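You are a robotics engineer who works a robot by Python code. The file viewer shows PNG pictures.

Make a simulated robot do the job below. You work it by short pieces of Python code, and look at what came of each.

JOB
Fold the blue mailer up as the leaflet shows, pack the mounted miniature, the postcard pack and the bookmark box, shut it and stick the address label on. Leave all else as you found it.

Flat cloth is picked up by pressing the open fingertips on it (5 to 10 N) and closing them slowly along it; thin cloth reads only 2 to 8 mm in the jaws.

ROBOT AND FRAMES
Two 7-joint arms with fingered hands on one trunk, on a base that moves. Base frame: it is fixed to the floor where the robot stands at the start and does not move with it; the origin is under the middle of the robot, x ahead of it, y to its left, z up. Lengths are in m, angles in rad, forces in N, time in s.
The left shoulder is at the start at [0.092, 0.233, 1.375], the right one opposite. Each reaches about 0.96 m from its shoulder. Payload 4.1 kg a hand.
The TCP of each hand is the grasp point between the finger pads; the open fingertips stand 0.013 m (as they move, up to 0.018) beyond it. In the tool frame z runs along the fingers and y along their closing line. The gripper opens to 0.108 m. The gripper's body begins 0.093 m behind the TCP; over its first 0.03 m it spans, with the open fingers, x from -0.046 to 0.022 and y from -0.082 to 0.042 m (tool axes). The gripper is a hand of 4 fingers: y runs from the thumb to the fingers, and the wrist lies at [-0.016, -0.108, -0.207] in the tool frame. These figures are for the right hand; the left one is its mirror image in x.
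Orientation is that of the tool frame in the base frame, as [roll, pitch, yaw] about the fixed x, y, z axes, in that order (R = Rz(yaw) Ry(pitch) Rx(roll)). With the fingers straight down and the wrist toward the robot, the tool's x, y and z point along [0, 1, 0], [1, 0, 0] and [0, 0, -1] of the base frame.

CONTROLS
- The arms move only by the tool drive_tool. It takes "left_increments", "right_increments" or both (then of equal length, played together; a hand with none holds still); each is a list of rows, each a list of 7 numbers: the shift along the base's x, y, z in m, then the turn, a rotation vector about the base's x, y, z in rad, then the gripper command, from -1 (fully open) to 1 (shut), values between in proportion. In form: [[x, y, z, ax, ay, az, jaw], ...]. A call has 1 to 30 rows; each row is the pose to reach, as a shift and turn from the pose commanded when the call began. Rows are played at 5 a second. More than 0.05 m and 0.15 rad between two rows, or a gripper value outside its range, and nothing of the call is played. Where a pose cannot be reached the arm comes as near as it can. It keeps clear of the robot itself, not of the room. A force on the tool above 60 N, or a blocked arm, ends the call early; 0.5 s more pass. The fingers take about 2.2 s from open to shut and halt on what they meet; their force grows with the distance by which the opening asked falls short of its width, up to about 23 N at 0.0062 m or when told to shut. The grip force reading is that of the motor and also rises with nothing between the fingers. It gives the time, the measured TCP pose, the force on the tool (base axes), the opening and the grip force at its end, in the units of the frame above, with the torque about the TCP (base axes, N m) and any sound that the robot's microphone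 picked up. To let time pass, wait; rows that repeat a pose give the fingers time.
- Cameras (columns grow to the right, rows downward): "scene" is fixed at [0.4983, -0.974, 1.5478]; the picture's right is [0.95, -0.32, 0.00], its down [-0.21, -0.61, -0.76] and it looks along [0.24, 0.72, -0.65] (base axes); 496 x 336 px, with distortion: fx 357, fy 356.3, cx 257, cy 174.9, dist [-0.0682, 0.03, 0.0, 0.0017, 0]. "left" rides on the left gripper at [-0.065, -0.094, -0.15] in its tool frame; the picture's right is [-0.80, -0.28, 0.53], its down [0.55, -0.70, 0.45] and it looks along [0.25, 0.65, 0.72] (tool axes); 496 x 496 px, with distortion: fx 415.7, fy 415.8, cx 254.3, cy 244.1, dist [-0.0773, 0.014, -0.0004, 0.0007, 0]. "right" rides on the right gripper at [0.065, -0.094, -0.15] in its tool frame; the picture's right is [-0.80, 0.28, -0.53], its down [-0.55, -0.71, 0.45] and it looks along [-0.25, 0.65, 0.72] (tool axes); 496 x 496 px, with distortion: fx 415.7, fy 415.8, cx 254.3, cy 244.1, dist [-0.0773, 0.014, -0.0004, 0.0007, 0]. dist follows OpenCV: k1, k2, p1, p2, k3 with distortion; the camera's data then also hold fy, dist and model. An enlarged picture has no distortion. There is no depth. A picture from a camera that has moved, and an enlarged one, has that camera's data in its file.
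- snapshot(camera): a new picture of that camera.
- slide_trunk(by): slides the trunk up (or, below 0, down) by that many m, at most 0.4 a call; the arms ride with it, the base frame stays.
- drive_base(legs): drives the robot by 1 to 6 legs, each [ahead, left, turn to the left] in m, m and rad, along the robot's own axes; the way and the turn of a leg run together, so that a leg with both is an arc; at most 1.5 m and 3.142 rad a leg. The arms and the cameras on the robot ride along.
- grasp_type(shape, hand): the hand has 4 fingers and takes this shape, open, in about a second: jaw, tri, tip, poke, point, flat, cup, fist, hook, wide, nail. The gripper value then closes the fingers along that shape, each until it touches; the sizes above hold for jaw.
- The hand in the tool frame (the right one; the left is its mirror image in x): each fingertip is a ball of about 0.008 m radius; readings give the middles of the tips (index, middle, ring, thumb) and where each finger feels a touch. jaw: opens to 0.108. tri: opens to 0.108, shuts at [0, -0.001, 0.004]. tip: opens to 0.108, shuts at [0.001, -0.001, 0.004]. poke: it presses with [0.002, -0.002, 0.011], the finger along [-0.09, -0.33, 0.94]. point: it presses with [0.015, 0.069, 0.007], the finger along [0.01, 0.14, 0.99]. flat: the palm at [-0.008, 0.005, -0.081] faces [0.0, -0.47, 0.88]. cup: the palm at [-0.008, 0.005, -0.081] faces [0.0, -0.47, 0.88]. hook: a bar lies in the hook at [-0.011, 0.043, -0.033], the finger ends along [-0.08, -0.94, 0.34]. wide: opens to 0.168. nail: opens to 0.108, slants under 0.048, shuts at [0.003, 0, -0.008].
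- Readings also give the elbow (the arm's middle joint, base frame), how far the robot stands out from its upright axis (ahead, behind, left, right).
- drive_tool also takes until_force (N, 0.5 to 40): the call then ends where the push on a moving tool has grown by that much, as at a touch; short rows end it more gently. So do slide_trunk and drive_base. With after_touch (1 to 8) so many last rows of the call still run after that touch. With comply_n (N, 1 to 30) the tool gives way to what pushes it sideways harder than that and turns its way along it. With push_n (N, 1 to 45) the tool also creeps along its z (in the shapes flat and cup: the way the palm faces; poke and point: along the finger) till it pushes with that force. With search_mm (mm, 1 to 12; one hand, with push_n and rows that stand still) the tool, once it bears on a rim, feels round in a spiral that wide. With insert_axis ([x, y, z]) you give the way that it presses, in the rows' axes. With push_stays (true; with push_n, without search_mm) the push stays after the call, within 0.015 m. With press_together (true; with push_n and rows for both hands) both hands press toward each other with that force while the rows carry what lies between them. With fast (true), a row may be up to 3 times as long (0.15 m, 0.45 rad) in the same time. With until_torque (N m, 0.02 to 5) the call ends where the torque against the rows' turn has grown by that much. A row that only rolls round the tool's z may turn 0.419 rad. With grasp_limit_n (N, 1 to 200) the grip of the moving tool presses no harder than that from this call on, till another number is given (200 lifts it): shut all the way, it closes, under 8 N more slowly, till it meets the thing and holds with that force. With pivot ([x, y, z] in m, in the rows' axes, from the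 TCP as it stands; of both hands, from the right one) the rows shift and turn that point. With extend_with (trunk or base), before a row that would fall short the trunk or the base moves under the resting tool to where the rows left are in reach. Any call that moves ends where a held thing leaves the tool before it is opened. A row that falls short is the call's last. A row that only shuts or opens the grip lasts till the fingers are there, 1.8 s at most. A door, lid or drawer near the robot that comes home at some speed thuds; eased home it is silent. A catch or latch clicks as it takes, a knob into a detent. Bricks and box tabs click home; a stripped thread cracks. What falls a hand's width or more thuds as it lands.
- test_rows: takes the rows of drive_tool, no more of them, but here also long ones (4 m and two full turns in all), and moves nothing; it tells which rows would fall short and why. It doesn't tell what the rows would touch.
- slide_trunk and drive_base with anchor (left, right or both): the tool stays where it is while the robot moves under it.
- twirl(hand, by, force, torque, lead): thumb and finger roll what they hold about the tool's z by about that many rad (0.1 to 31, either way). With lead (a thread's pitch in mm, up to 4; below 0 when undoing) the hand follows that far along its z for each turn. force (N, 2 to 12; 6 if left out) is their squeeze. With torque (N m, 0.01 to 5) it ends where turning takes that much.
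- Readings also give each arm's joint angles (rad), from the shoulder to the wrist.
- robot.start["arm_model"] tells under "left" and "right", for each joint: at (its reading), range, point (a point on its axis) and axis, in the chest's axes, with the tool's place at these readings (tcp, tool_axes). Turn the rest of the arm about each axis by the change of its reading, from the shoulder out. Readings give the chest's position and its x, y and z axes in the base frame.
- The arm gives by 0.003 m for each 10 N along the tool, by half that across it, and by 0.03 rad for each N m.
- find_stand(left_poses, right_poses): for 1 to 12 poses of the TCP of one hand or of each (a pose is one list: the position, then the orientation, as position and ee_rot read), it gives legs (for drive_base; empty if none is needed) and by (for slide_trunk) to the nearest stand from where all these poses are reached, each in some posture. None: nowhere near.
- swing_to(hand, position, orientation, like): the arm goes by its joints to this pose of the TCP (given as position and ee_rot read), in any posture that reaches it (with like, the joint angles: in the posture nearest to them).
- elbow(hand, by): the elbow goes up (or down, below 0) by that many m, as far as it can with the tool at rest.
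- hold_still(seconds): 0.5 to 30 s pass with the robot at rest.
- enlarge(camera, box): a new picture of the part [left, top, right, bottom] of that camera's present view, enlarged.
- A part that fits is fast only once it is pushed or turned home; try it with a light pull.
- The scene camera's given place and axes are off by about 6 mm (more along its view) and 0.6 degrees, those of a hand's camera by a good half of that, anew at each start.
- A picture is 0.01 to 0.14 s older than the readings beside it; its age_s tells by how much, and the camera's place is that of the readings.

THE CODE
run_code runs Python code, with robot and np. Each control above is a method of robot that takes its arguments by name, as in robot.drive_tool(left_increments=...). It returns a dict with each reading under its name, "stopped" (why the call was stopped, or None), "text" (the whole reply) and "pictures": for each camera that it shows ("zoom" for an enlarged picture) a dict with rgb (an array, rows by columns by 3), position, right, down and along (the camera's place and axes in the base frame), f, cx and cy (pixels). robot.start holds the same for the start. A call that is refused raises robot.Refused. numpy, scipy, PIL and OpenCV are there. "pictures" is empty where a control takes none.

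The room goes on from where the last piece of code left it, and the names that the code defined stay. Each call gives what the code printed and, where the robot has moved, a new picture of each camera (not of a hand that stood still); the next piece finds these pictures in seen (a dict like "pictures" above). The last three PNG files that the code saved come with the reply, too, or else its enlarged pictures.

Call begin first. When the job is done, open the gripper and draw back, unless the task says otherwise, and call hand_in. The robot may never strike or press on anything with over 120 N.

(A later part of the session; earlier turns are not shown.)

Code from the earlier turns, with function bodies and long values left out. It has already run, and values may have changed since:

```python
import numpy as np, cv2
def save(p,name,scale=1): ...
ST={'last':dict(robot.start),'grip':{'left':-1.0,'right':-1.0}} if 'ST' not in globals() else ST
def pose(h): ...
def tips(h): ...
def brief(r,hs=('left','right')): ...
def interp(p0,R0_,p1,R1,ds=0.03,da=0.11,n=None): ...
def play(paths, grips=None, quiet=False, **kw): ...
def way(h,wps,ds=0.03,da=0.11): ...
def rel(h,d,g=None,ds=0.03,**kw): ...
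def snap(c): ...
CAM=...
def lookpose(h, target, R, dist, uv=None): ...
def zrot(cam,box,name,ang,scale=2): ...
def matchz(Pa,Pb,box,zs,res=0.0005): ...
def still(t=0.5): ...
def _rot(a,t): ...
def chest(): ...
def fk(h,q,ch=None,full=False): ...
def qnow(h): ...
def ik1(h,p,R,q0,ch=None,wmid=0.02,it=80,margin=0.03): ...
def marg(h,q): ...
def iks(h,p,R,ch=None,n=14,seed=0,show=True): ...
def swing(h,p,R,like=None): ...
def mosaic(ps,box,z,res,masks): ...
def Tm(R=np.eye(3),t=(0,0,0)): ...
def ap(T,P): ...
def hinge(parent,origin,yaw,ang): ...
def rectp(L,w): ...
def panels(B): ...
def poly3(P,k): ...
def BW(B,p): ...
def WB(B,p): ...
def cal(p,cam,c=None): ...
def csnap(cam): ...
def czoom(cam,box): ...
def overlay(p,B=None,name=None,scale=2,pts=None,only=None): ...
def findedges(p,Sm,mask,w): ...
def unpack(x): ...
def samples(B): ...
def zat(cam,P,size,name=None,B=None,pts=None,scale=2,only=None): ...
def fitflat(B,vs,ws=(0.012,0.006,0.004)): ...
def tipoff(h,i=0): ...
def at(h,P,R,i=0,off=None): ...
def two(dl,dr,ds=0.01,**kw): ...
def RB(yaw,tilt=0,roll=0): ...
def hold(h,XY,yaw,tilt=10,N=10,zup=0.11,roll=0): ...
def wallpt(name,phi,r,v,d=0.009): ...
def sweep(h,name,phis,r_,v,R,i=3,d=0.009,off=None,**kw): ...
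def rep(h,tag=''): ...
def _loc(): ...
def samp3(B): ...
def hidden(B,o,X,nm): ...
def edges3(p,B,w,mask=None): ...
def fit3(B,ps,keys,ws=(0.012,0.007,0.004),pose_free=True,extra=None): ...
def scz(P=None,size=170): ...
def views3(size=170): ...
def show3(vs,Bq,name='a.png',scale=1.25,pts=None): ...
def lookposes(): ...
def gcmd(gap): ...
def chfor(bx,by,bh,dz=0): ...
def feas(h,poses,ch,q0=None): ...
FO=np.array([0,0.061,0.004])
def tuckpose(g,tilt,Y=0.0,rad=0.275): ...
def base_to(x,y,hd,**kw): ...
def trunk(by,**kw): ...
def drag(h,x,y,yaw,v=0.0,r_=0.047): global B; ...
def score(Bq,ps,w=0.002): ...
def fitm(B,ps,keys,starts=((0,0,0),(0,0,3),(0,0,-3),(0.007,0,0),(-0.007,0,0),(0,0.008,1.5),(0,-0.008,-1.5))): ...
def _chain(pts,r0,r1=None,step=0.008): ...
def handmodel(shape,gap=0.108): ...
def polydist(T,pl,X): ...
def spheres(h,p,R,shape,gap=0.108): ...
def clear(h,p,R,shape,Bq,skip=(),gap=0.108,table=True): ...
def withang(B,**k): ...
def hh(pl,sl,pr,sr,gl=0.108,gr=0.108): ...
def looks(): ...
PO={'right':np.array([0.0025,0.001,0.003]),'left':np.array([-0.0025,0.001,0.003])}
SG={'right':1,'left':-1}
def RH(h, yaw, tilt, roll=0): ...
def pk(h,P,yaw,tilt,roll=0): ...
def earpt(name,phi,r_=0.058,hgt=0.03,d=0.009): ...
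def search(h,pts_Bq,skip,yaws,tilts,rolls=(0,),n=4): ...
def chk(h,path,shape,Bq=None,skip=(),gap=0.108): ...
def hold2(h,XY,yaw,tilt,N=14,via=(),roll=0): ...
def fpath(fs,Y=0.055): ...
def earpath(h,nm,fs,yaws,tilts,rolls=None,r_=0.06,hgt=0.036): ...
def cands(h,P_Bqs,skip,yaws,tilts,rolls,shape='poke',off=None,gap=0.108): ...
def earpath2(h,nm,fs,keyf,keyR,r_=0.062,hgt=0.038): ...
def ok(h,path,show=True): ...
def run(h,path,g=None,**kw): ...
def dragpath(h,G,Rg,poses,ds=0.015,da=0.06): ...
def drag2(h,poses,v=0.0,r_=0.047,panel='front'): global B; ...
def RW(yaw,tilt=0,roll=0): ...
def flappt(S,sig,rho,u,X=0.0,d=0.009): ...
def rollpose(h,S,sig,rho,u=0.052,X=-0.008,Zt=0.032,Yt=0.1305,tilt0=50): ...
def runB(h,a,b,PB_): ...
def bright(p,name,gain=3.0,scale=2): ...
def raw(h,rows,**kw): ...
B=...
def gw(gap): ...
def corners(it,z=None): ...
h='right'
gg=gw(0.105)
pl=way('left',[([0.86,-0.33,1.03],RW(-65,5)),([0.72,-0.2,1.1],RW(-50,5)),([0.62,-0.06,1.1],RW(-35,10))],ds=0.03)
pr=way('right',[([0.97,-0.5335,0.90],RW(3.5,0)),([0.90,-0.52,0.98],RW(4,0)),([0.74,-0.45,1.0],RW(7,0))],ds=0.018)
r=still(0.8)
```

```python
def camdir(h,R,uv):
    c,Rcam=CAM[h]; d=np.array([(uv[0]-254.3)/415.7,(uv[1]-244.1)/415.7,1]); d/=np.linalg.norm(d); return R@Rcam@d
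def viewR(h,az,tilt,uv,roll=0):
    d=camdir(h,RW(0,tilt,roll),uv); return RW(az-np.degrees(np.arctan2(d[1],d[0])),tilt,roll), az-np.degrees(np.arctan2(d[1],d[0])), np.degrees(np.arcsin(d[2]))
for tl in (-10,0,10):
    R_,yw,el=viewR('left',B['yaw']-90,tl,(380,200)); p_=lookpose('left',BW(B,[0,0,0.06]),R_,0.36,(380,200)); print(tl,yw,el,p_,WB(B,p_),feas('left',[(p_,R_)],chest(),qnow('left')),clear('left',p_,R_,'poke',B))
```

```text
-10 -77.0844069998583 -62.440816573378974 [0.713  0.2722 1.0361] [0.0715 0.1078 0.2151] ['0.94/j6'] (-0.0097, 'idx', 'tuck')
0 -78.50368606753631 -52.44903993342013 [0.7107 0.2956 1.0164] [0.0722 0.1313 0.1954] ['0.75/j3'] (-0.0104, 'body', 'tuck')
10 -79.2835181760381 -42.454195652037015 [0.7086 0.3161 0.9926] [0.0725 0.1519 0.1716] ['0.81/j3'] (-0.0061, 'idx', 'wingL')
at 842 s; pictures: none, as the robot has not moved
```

```python
R_,yw,el=viewR('left',B['yaw']-84,5,(380,200)); p_=lookpose('left',BW(B,[0,0,0.06]),R_,0.43,(380,200)); print(yw,el,p_,WB(B,p_),clear('left',p_,R_,'poke',B))
pl=way('left',[(p_,R_)]); print(chk('left',pl,'poke')); run('left',pl); VL=(p_,R_)
Rg=RB(0,0)
pr=way('right',[(BW(B,[-0.02,0.008,0.12]),Rg),(BW(B,[-0.012,0.008,0.10]),Rg)],ds=0.015)
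run('right',pr,gg,until_force=2)
r=still(0.8); brief(r); print(qnow('left'),qnow('right')); print(WB(B,tips('right')))
save(csnap('left'),'a.png',2); overlay(csnap('right'),B,'b.png',1.5); zat('scene',BW(B,[0,0,0.08]),130,'c.png',scale=2)
```

```text
-72.94601747320961 -47.451863439834405 [0.683  0.3574 1.0565] [0.0522 0.196  0.2355] (0.0336, 'itip', 'wingL')
(0.0336, 'itip', 'wingL')
t=851.5 stop=None
  l p=[0.6818 0.3592 1.0555] e=[174.9   0.   17.1] F=[ 0.8  0.1 -0.6] gap=0.0000 gf=0.1
  r p=[0.6438 0.1621 0.9212] e=[180.    0.   97.3] F=[ 0.1  0.7 -0.3] gap=0.1164 gf=9.2
  | left_mean force: [0.12, -0.04, 0.25]
  | right_mean force: [0.36, -0.03, -0.81]
  | right_touch: [[0.009, 0.0575, -0.0042], [-0.0093, 0.059, 0.0015], [-0.0281, 0.0577, -0.0003], [-0.0069, -0.0576, -0.0027]]
[ 1.899  0.838 -2.548  1.593  0.644  0.504  1.038] [ 1.459  0.663 -1.981  1.836  0.515 -0.941  1.941]
[[ 0.0527  0.015   0.0975]
 [ 0.0537 -0.0016  0.0987]
 [ 0.0533 -0.0208  0.0995]
 [-0.0743 -0.0011  0.0998]]
at 852 s; pictures: scene, right, left, a.png, b.png, c.png
```

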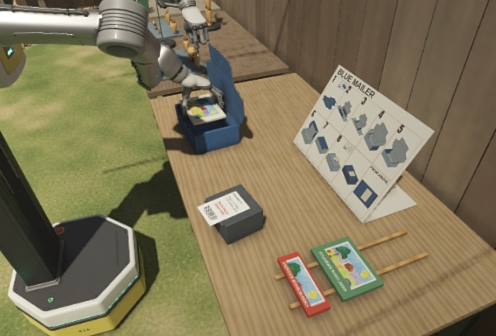

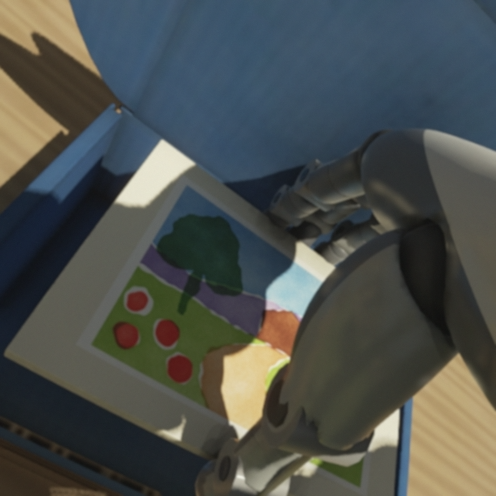

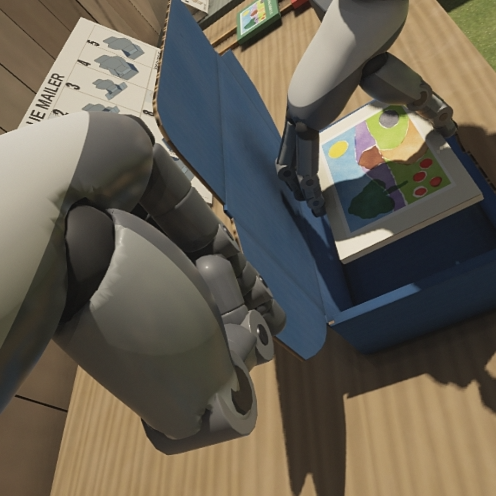

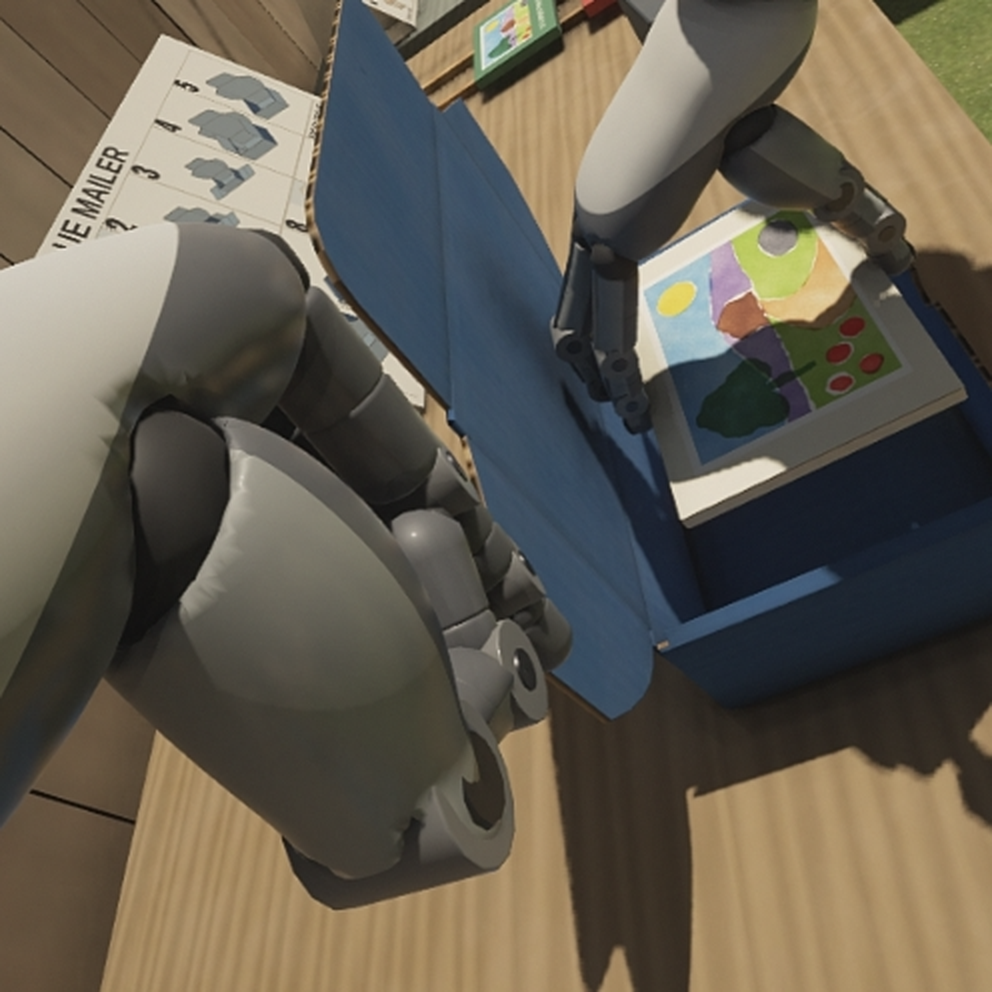

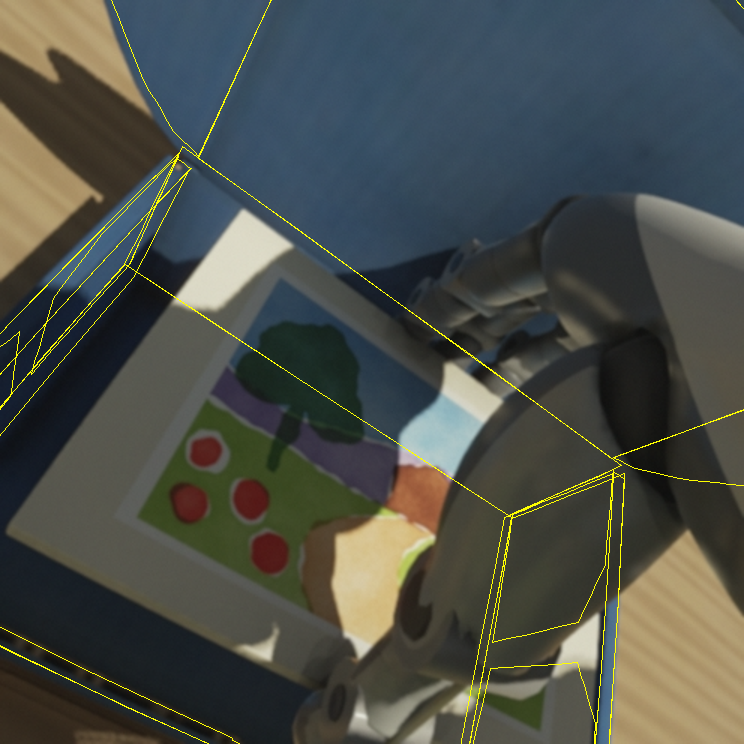

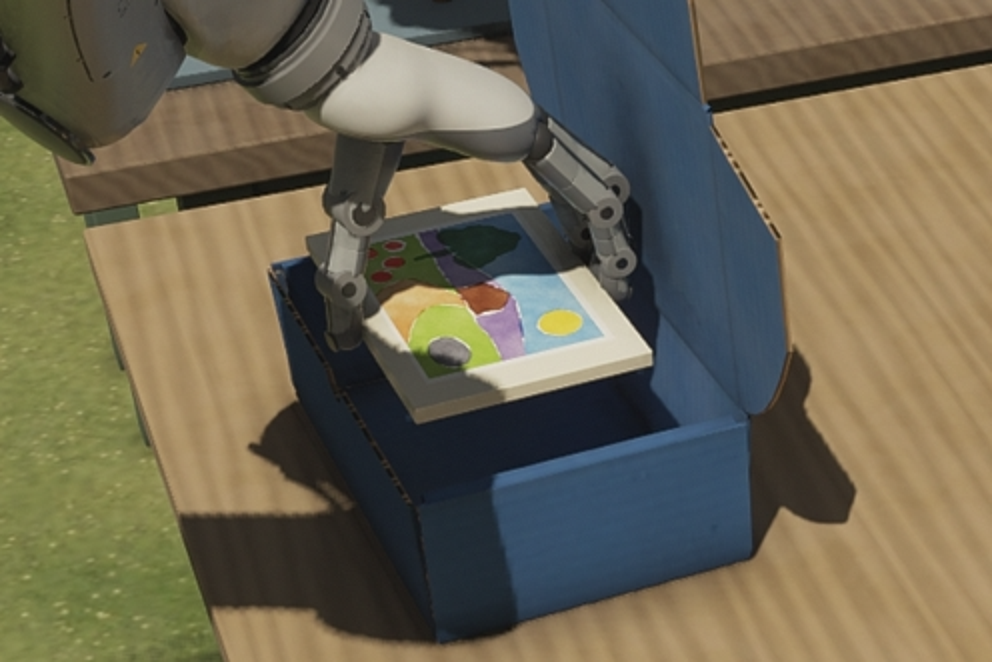

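```python
pr=way('right',[(BW(B,[-0.002,0.008,0.092]),Rg),(BW(B,[-0.002,0.008,0.05]),Rg)],ds=0.005)
r=run('right',pr,gg,until_force=1.5)
r=still(0.8); brief(r,('right',)); print(WB(B,tips('right')))
zat('left',BW(B,[0,0,0.06]),260,'a.png',scale=1.8); overlay(csnap('right'),B,'b.png',1.5); zat('scene',BW(B,[0,0,0.08]),130,'c.png',B=B,scale=2)
```

```text
t=855.2 stop=None
  r p=[0.6523 0.1654 0.8711] e=[-179.9    0.1   96.8] F=[-0.3  0.8 -1.1] gap=0.1162 gf=8.8
  | left_mean force: [-0.14, -0.06, 0.05]
  | right_mean force: [-0.41, -0.13, -0.92]
  | right_touch: [[0.009, 0.0574, -0.0038], [-0.0098, 0.058, 0.0021], [-0.0275, 0.0583, -0.0008], [-0.0077, -0.0568, -0.0031]]
[[ 0.0616  0.0166  0.0472]
 [ 0.0621 -0.0007  0.048 ]
 [ 0.0625 -0.0193  0.0517]
 [-0.0656  0.0017  0.0499]]
at 855 s; pictures: scene, right, a.png, b.png, c.png
```

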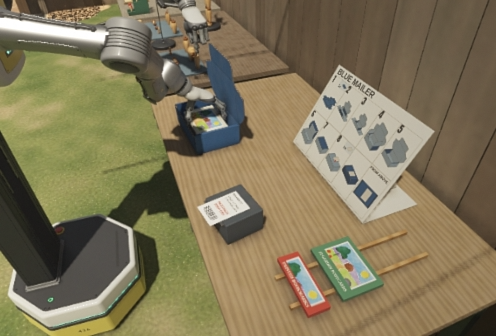

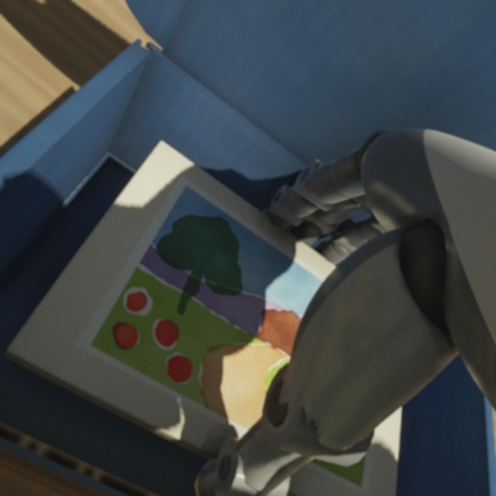

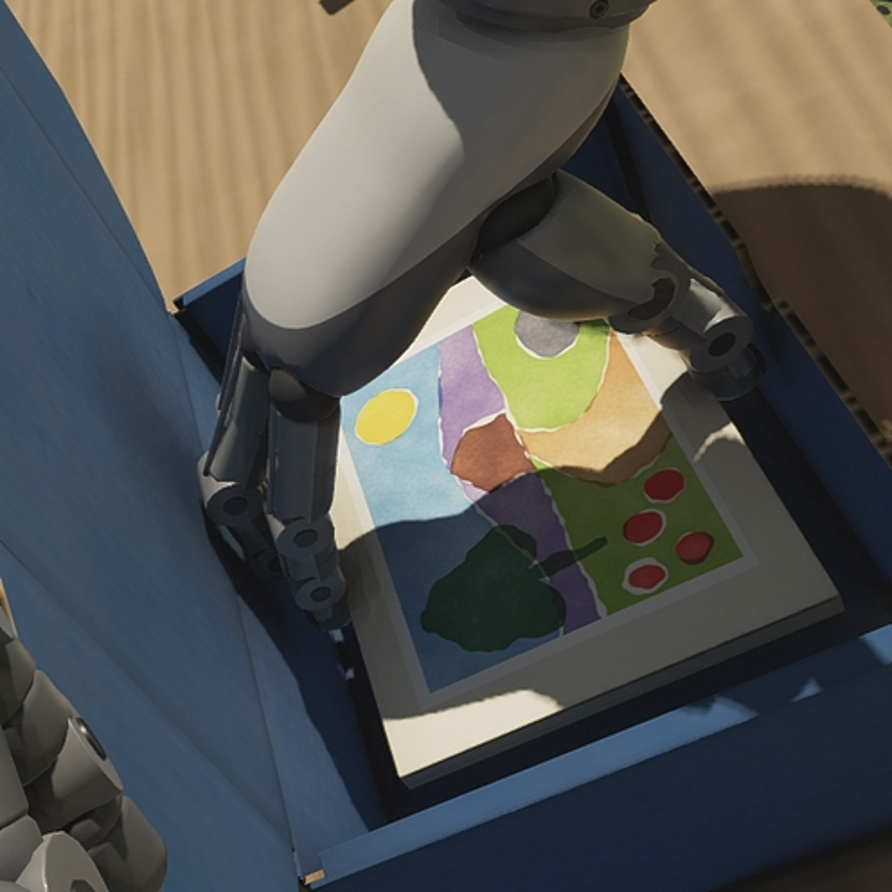

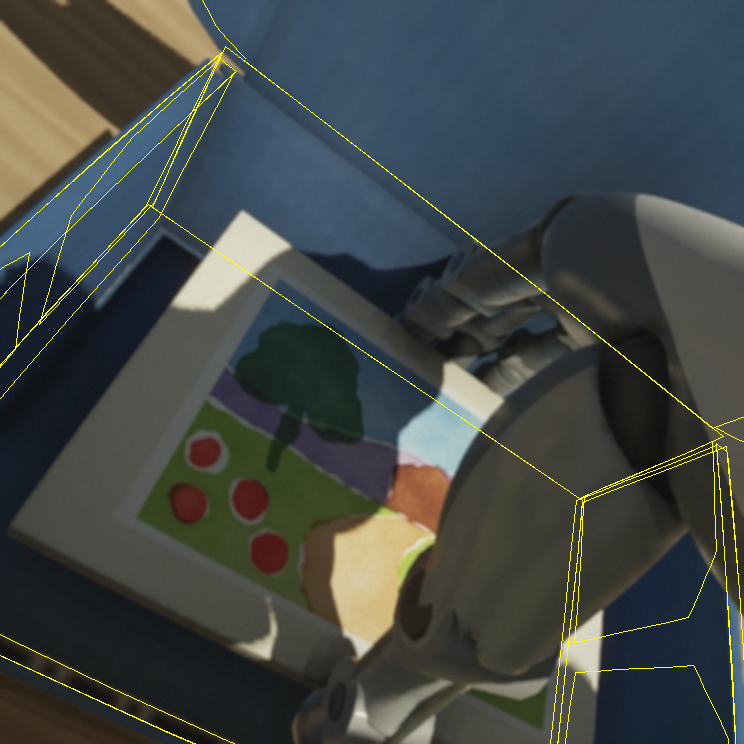

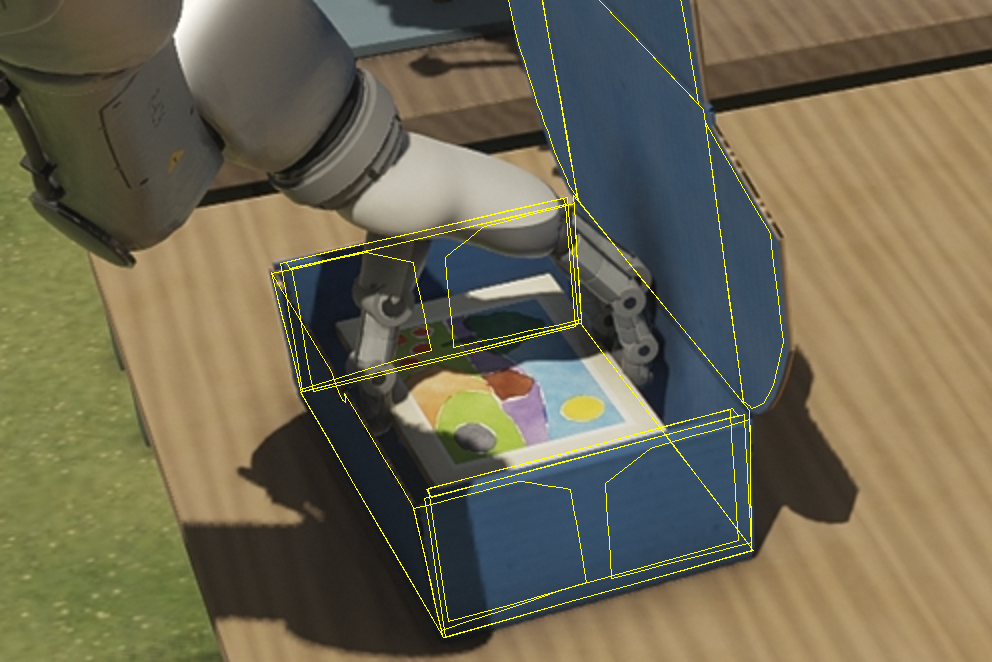

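```python
pr=way('right',[(BW(B,[-0.003,0.008,0.04]),Rg),(BW(B,[-0.003,0.008,0.02]),Rg)],ds=0.005)+interp(BW(B,[-0.003,0.008,0.02]),Rg,BW(B,[-0.003,0.008,0.009]),Rg,ds=0.002)
r=run('right',pr,gg,until_force=1.5); print(r['stopped'])
r=still(0.8); brief(r,('right',)); print(WB(B,tips('right')))
zat('left',BW(B,[0,0,0.04]),260,'a.png',scale=1.8); overlay(csnap('right'),B,'b.png',1.5); zat('scene',BW(B,[0,0,0.08]),130,'c.png',B=B,scale=2)
```

```text
stopped in row 13 (right hand): the force on the tool changed by as much as was asked; the commanded pose now lies on the row's line, as far along as the tool got
t=859.2 stop=None
  r p=[0.652  0.1651 0.8336] e=[-180.     0.1   96.8] F=[-1.2  0.2 -0.9] gap=0.1164 gf=9.7
  | left_mean force: [0.2, -0.03, 0.04]
  | right_mean force: [-0.13, 0.24, 0.05]
  | right_touch: [[0.0089, 0.0579, -0.0044], [-0.0104, 0.0605, 0.0044], [-0.0274, 0.0578, -0.0018], [-0.0074, -0.056, -0.0033]]
[[ 0.0626  0.0173  0.0103]
 [ 0.0621 -0.0006  0.0108]
 [ 0.0617 -0.0172  0.0135]
 [-0.0659  0.0015  0.0122]]
at 859 s; pictures: scene, right, a.png, b.png, c.png
```

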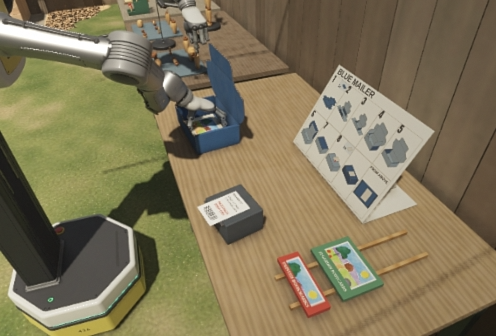

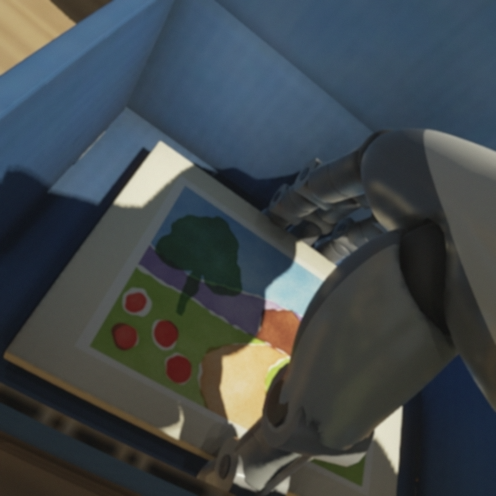

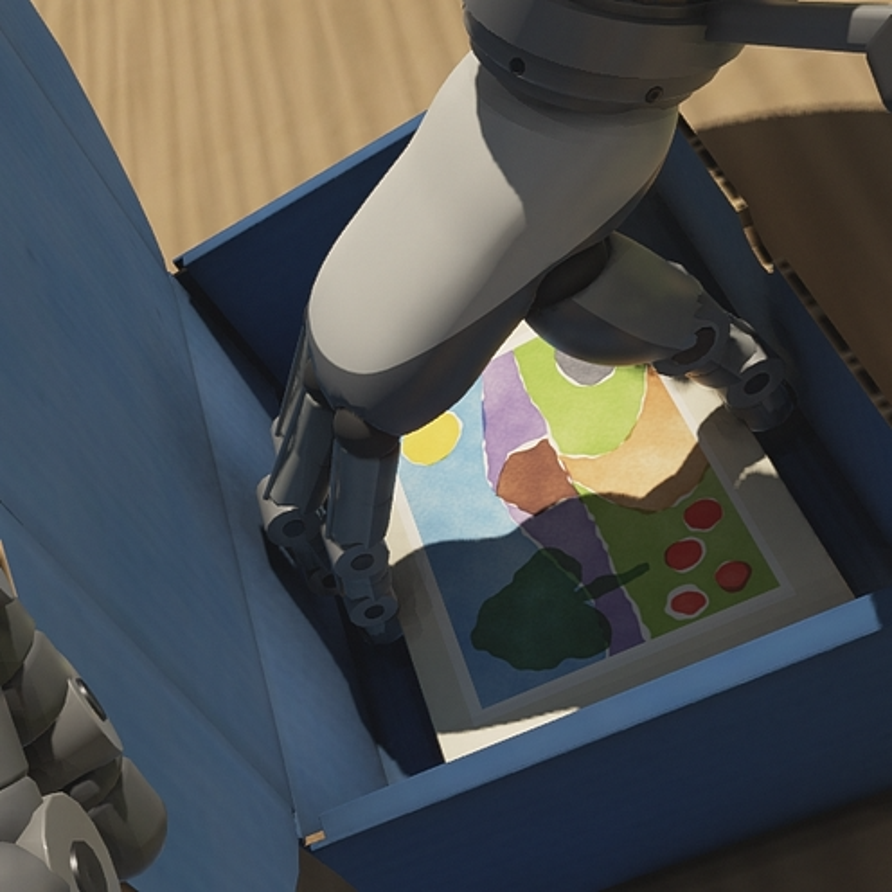

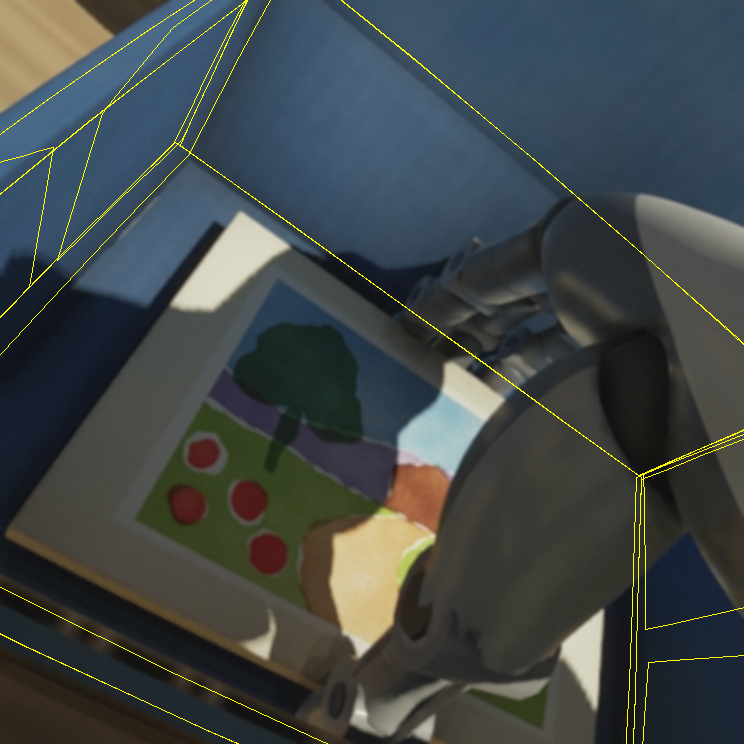

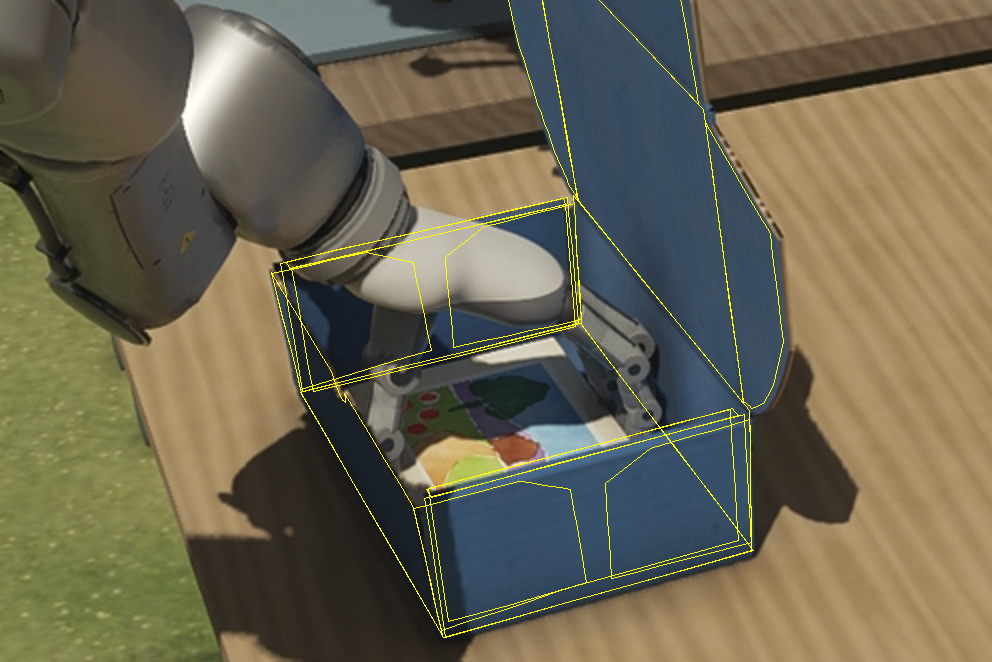

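```python
r=raw(h,[[0,0,0,0,0,0,gw(0.1215)]]*3)
r=still(0.8); brief(r,('right',)); print(WB(B,tips('right')))
zat('left',BW(B,[0,0,0.04]),260,'a.png',scale=1.8); overlay(csnap('right'),B,'b.png',1.5)
```

```text
right stop  [0.6519 0.1651 0.8332] gap 0.1217 gf 0.1 F [-0.3, -0.31, -0.32] []
t=861.5 stop=None
  r p=[0.652  0.1651 0.8332] e=[-179.8    0.1   96.8] F=[ 0.6 -0.1 -1.7] gap=0.1213 gf=0.0
  | left_mean force: [0.3, -0.08, 0.21]
  | right_mean force: [0.24, -0.13, -1.2]
  | right_touch: [[0.009, 0.0575, -0.0022], [-0.0086, 0.0808, -0.0166], -, [-0.0042, -0.0696, -0.0026]]
[[ 0.0629  0.0181  0.011 ]
 [ 0.0633 -0.      0.0113]
 [ 0.0648 -0.0182  0.0138]
 [-0.0663  0.0013  0.0129]]
at 862 s; pictures: scene, right, a.png, b.png
```

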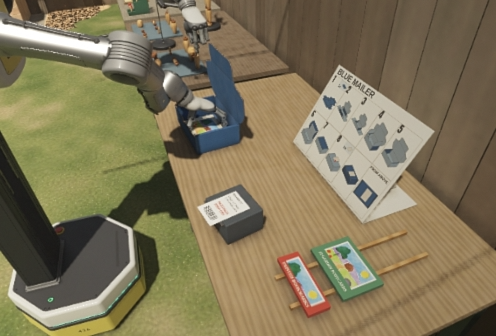

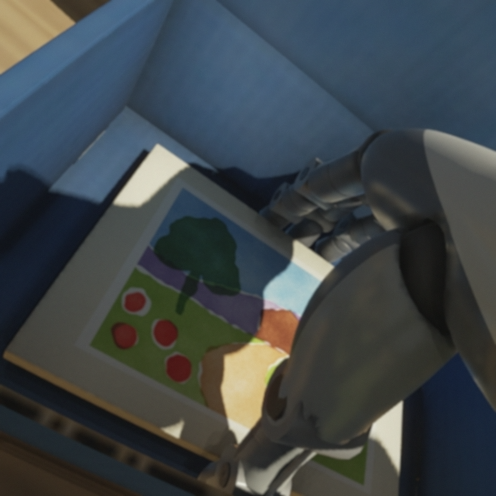

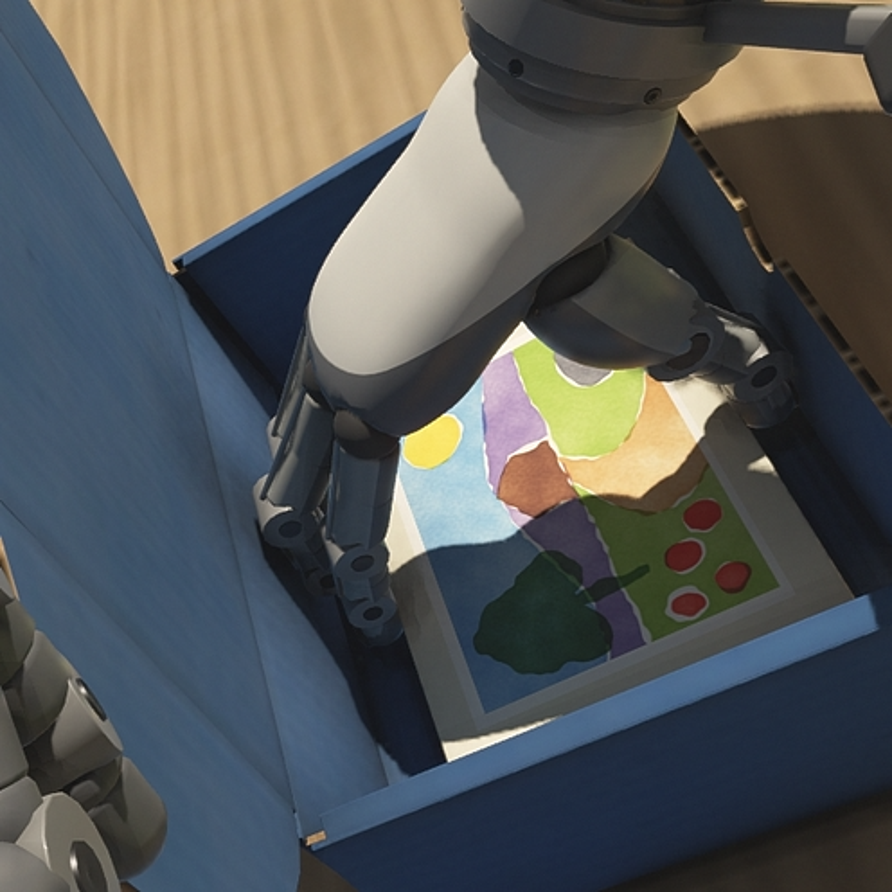

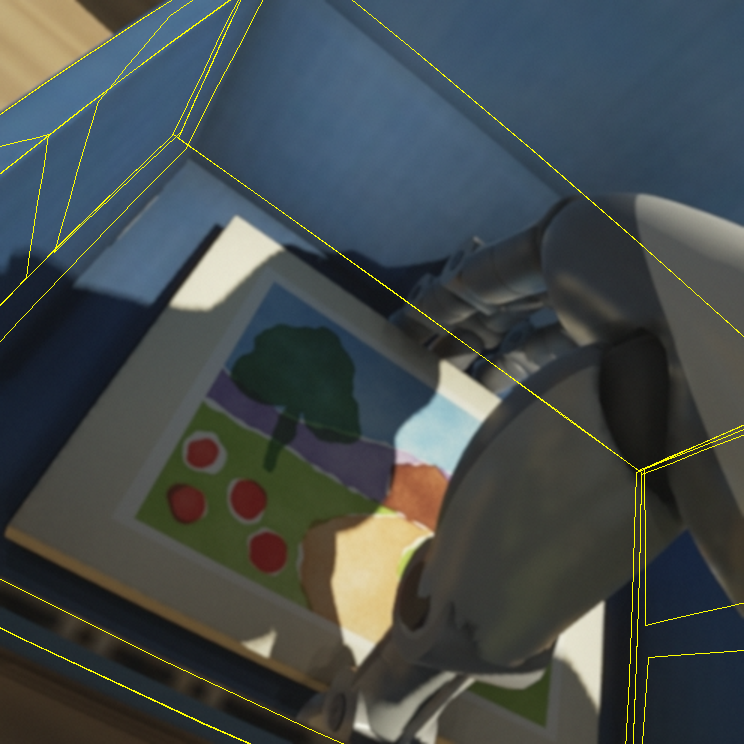

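```python
print(PO,FO,SG)
best=[]
for yw in (30,45,60,75):
    for tl in (0,15,30):
        P_=pk('left',BW(B,[-0.005,0.1165,0.081]),yw,tl)
        print(yw,tl,clear('left',*P_,'poke',B,skip=[('itip','*')]),hh(P_,'poke',pose('right'),'jaw',0.108,0.115),hh(P_,'poke',(pose('right')[0]+[0,0,0.1],Rg),'jaw',0.108,0.115),feas('left',[P_],chest(),qnow('left')))
```

```text
{'right': array([0.0025, 0.001 , 0.003 ]), 'left': array([-0.0025,  0.001 ,  0.003 ])} [0.    0.061 0.004] {'right': 1, 'left': -1}
30 0 (0.0131, 'idx', 'stripL') 0.0351 0.0029 ['0.69/j4']
30 15 (0.014, 'idx', 'stripL') 0.0399 0.0491 ['0.67/j4']
30 30 (0.0133, 'idx', 'sideL') 0.0374 0.0786 ['0.74/j4']
45 0 (0.0132, 'idx', 'stripL') 0.051 0.0262 ['0.72/j4']
45 15 (0.014, 'idx', 'stripL') 0.0512 0.0707 ['0.70/j4']
45 30 (0.0134, 'idx', 'stripL') 0.0505 0.0874 ['0.76/j4']
60 0 (0.0132, 'idx', 'stripL') 0.0528 0.0503 ['0.76/j4']
60 15 (0.014, 'idx', 'stripL') 0.0568 0.0769 ['0.75/j4']
60 30 (0.0135, 'idx', 'sideL') 0.0587 0.092 ['0.80/j4']
75 0 (0.0132, 'idx', 'stripL') 0.0489 0.0536 ['0.39/j3']
75 15 (0.014, 'idx', 'stripL') 0.0582 0.0752 ['0.72/j3']
75 30 (0.0136, 'idx', 'sideL') 0.0652 0.0889 ['0.91/j4']
at 862 s; pictures: none, as the robot has not moved
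```

```python
def holdtop(h,XY,yaw,tilt,N=5,via=(),ztop=0.081):
    wps=[pk(h,BW(B,v),yaw,tilt) for v in via]+[pk(h,BW(B,[XY[0],XY[1],ztop+0.022]),yaw,tilt)]
    path=way(h,wps,ds=0.025); print('approach clearance',chk(h,path,'poke'))
    run(h,path)
    r=play({h:way(h,[(pose(h)[0]+[0,0,-0.022],None)],ds=0.003)},until_force=2.5,quiet=True); print(r['stopped'] and 'touch')
    for k in range(4):
        f=still(0.5)[h+'_mean force'][2]
        if f>N-1.5: break
        rel(h,[0,0,-min(0.002,(N-f)/2500)],quiet=True)
    print('hold',h,WB(B,tips(h)[0]),ST['last'][h+'_mean force'])
holdtop('left',(-0.005,0.1175),60,20,N=5,via=[(-0.005,0.17,0.16)])
r=still(0.5); brief(r)
zat('scene',BW(B,[0,0,0.08]),130,'c.png',scale=2); save(csnap('left'),'a.png',1.5)
```

```text
approach clearance (0.0137, 'itip', 'sideL')
touch
hold left [-0.0036  0.1154  0.0843] [-0.09, 0.41, 3.53]
t=868.6 stop=None
  l p=[0.6373 0.2741 0.9081] e=[159.9   0.1  36.8] F=[-0.8 -0.2  2.6] gap=0.0000 gf=0.1
  r p=[0.6505 0.164  0.8336] e=[-179.9    0.1   96.8] F=[0.4 0.3 1.4] gap=0.1202 gf=0.0
  | left_mean force: [-0.22, 0.51, 3.69]
  | left_touch: [[0.0007, 0.0019, 0.0112], -, -, -]
  | right_mean force: [0.15, 0.35, 1.22]
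  | right_touch: [-, [-0.0102, 0.0814, -0.0145], -, [-0.0039, -0.0716, -0.0007]]
at 869 s; pictures: scene, left, c.png, a.png
```

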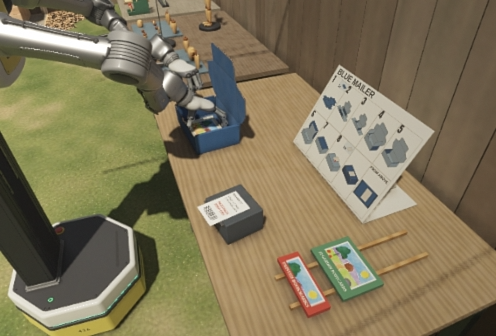

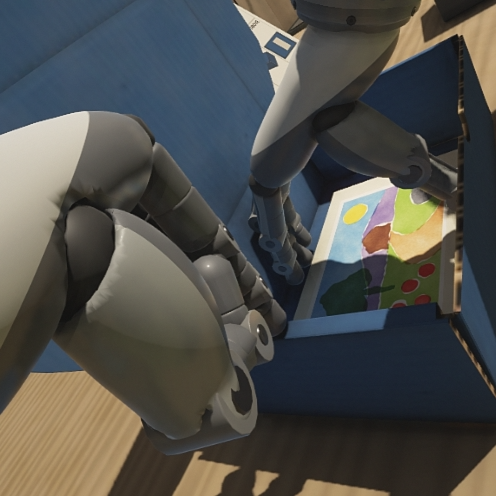

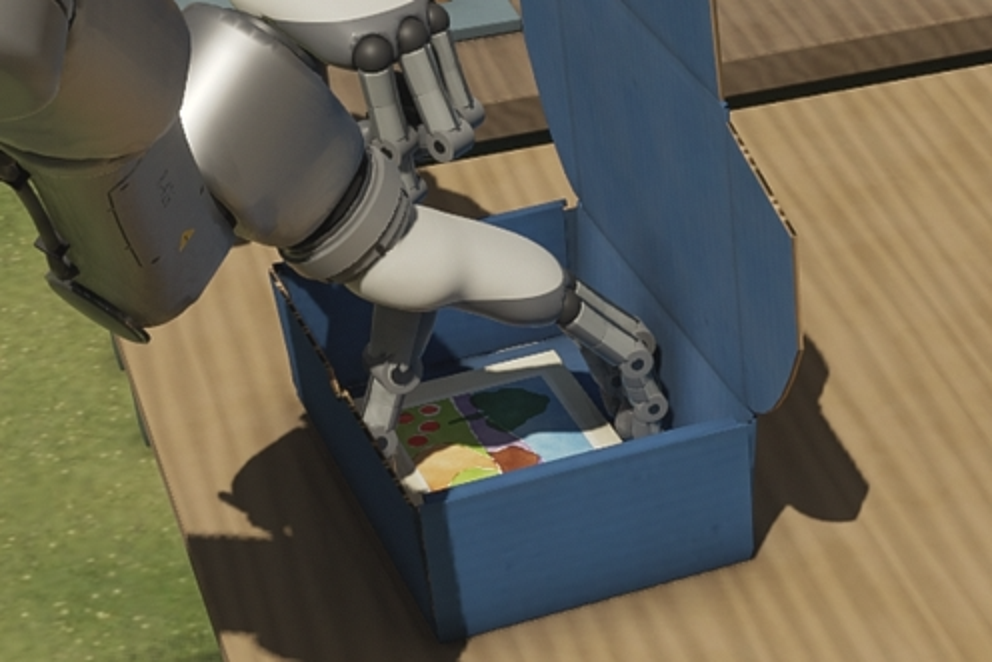

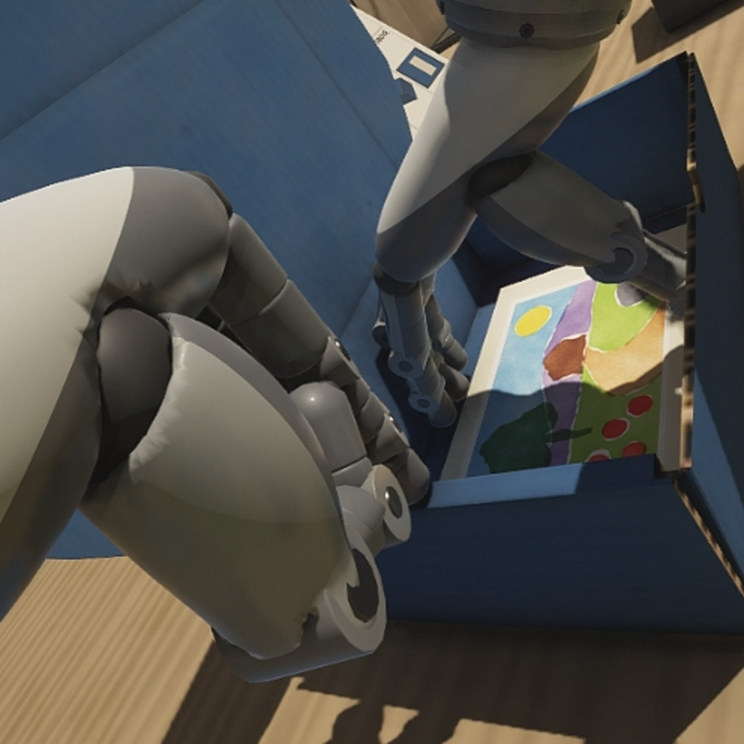

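```python
g1=gw(0.1215)
r=raw('right',[[0,0,z,0,0,0,g1] for z in (0.003,0.006,0.009,0.012,0.016)])
r=still(0.5); brief(r); print(WB(B,tips('right')))
save(csnap('left'),'a.png',1.5); save(csnap('right'),'b.png',1.5)
```

```text
right stop  [0.6513 0.1649 0.8494] gap 0.1206 gf 0.4 F [0.5, 0.3, 0.1] []
t=870.6 stop=None
  l p=[0.6367 0.2744 0.9095] e=[159.8   0.1  36.8] F=[ 1.7 -1.4  5.3] gap=0.0000 gf=0.1
  r p=[0.6514 0.1649 0.8494] e=[-179.9    0.1   96.8] F=[0.7 0.4 0.1] gap=0.1206 gf=0.1
  | left_mean force: [1.25, -1.55, 5.23]
  | left_touch: [[-0.0046, -0.0019, 0.0101], -, -, -]
  | right_mean force: [-0.2, 0.24, 0.03]
  | right_touch: [-, [-0.01, 0.0833, -0.0157], -, [-0.0036, -0.0745, -0.0015]]
[[ 0.0652  0.0182  0.0279]
 [ 0.0648 -0.0013  0.0279]
 [ 0.066  -0.0183  0.0313]
 [-0.0687  0.002   0.0292]]
at 871 s; pictures: scene, right, a.png, b.png
```

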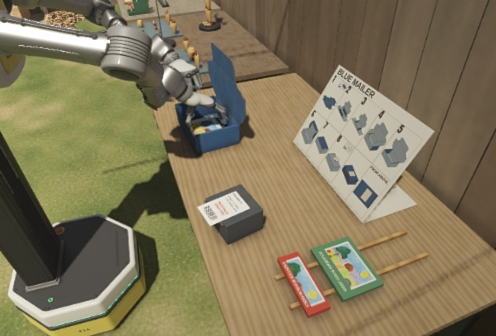

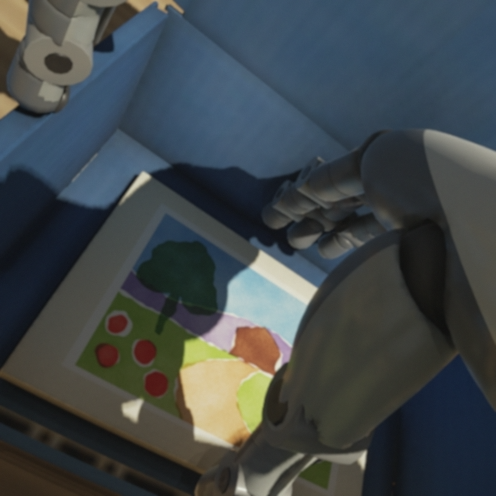

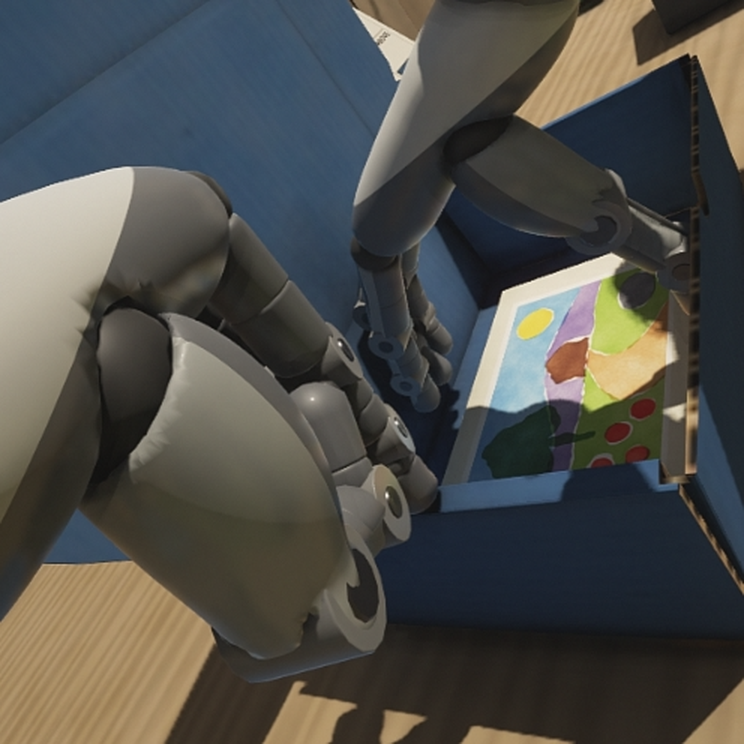

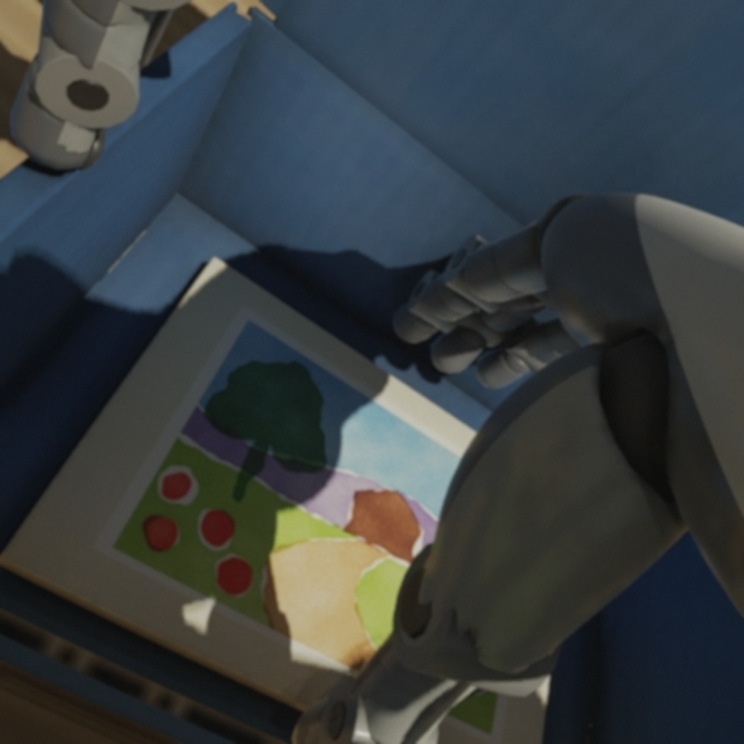

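```python
r=raw('right',[[0,0,0.002,0,0,0,gw(0.11)],[0,0,0.005,0,0,0,gw(0.10)],[0,0,0.008,0,0,0,gw(0.09)],[0,0,0.01,0,0,0,gw(0.085)]])
r=still(0.5); print(r.get('right_touch'))
run('right',way('right',[(BW(B,[-0.005,0.008,0.10]),Rg),(BW(B,[-0.05,-0.05,0.17]),Rg)],ds=0.02),gw(0.085))
run('left',way('left',[(pose('left')[0]+[0,0,0.03],None),pk('left',BW(B,[-0.02,0.17,0.17]),60,20)],ds=0.02))
r=still(0.8); brief(r)
vs=views3(150); B2=fitm(B,vs,['front','back','lid']); show3(vs,B2,'a.png')
```

```text
right stop  [0.651 0.164 0.859] gap 0.0918 gf 0.1 F [0.1, -0.1, 0.0] []
None
t=877.4 stop=None
  l p=[0.6172 0.3256 0.9925] e=[160.    0.2  36.9] F=[-0.3 -0.1 -0.9] gap=0.0000 gf=0.1
  r p=[0.614  0.1031 0.9931] e=[-179.9    0.1   96.8] F=[ 0.3 -0.5  0.4] gap=0.0844 gf=0.0
  | left_mean force: [0.04, 0.23, 0.2]
  | right_mean force: [-0.04, -0.26, -0.17]
fit x=0.6551(0.0008) y=0.1499(0.0005) yaw=6.6(0.2) front=87.8(0.7) back=86.6(0.9) lid=8.0(1.2) n [35, 12, 7] med 0.3mm
score 30 33 pose 0.6551 0.1499 6.6
at 877 s; pictures: scene, right, left, a.png
```

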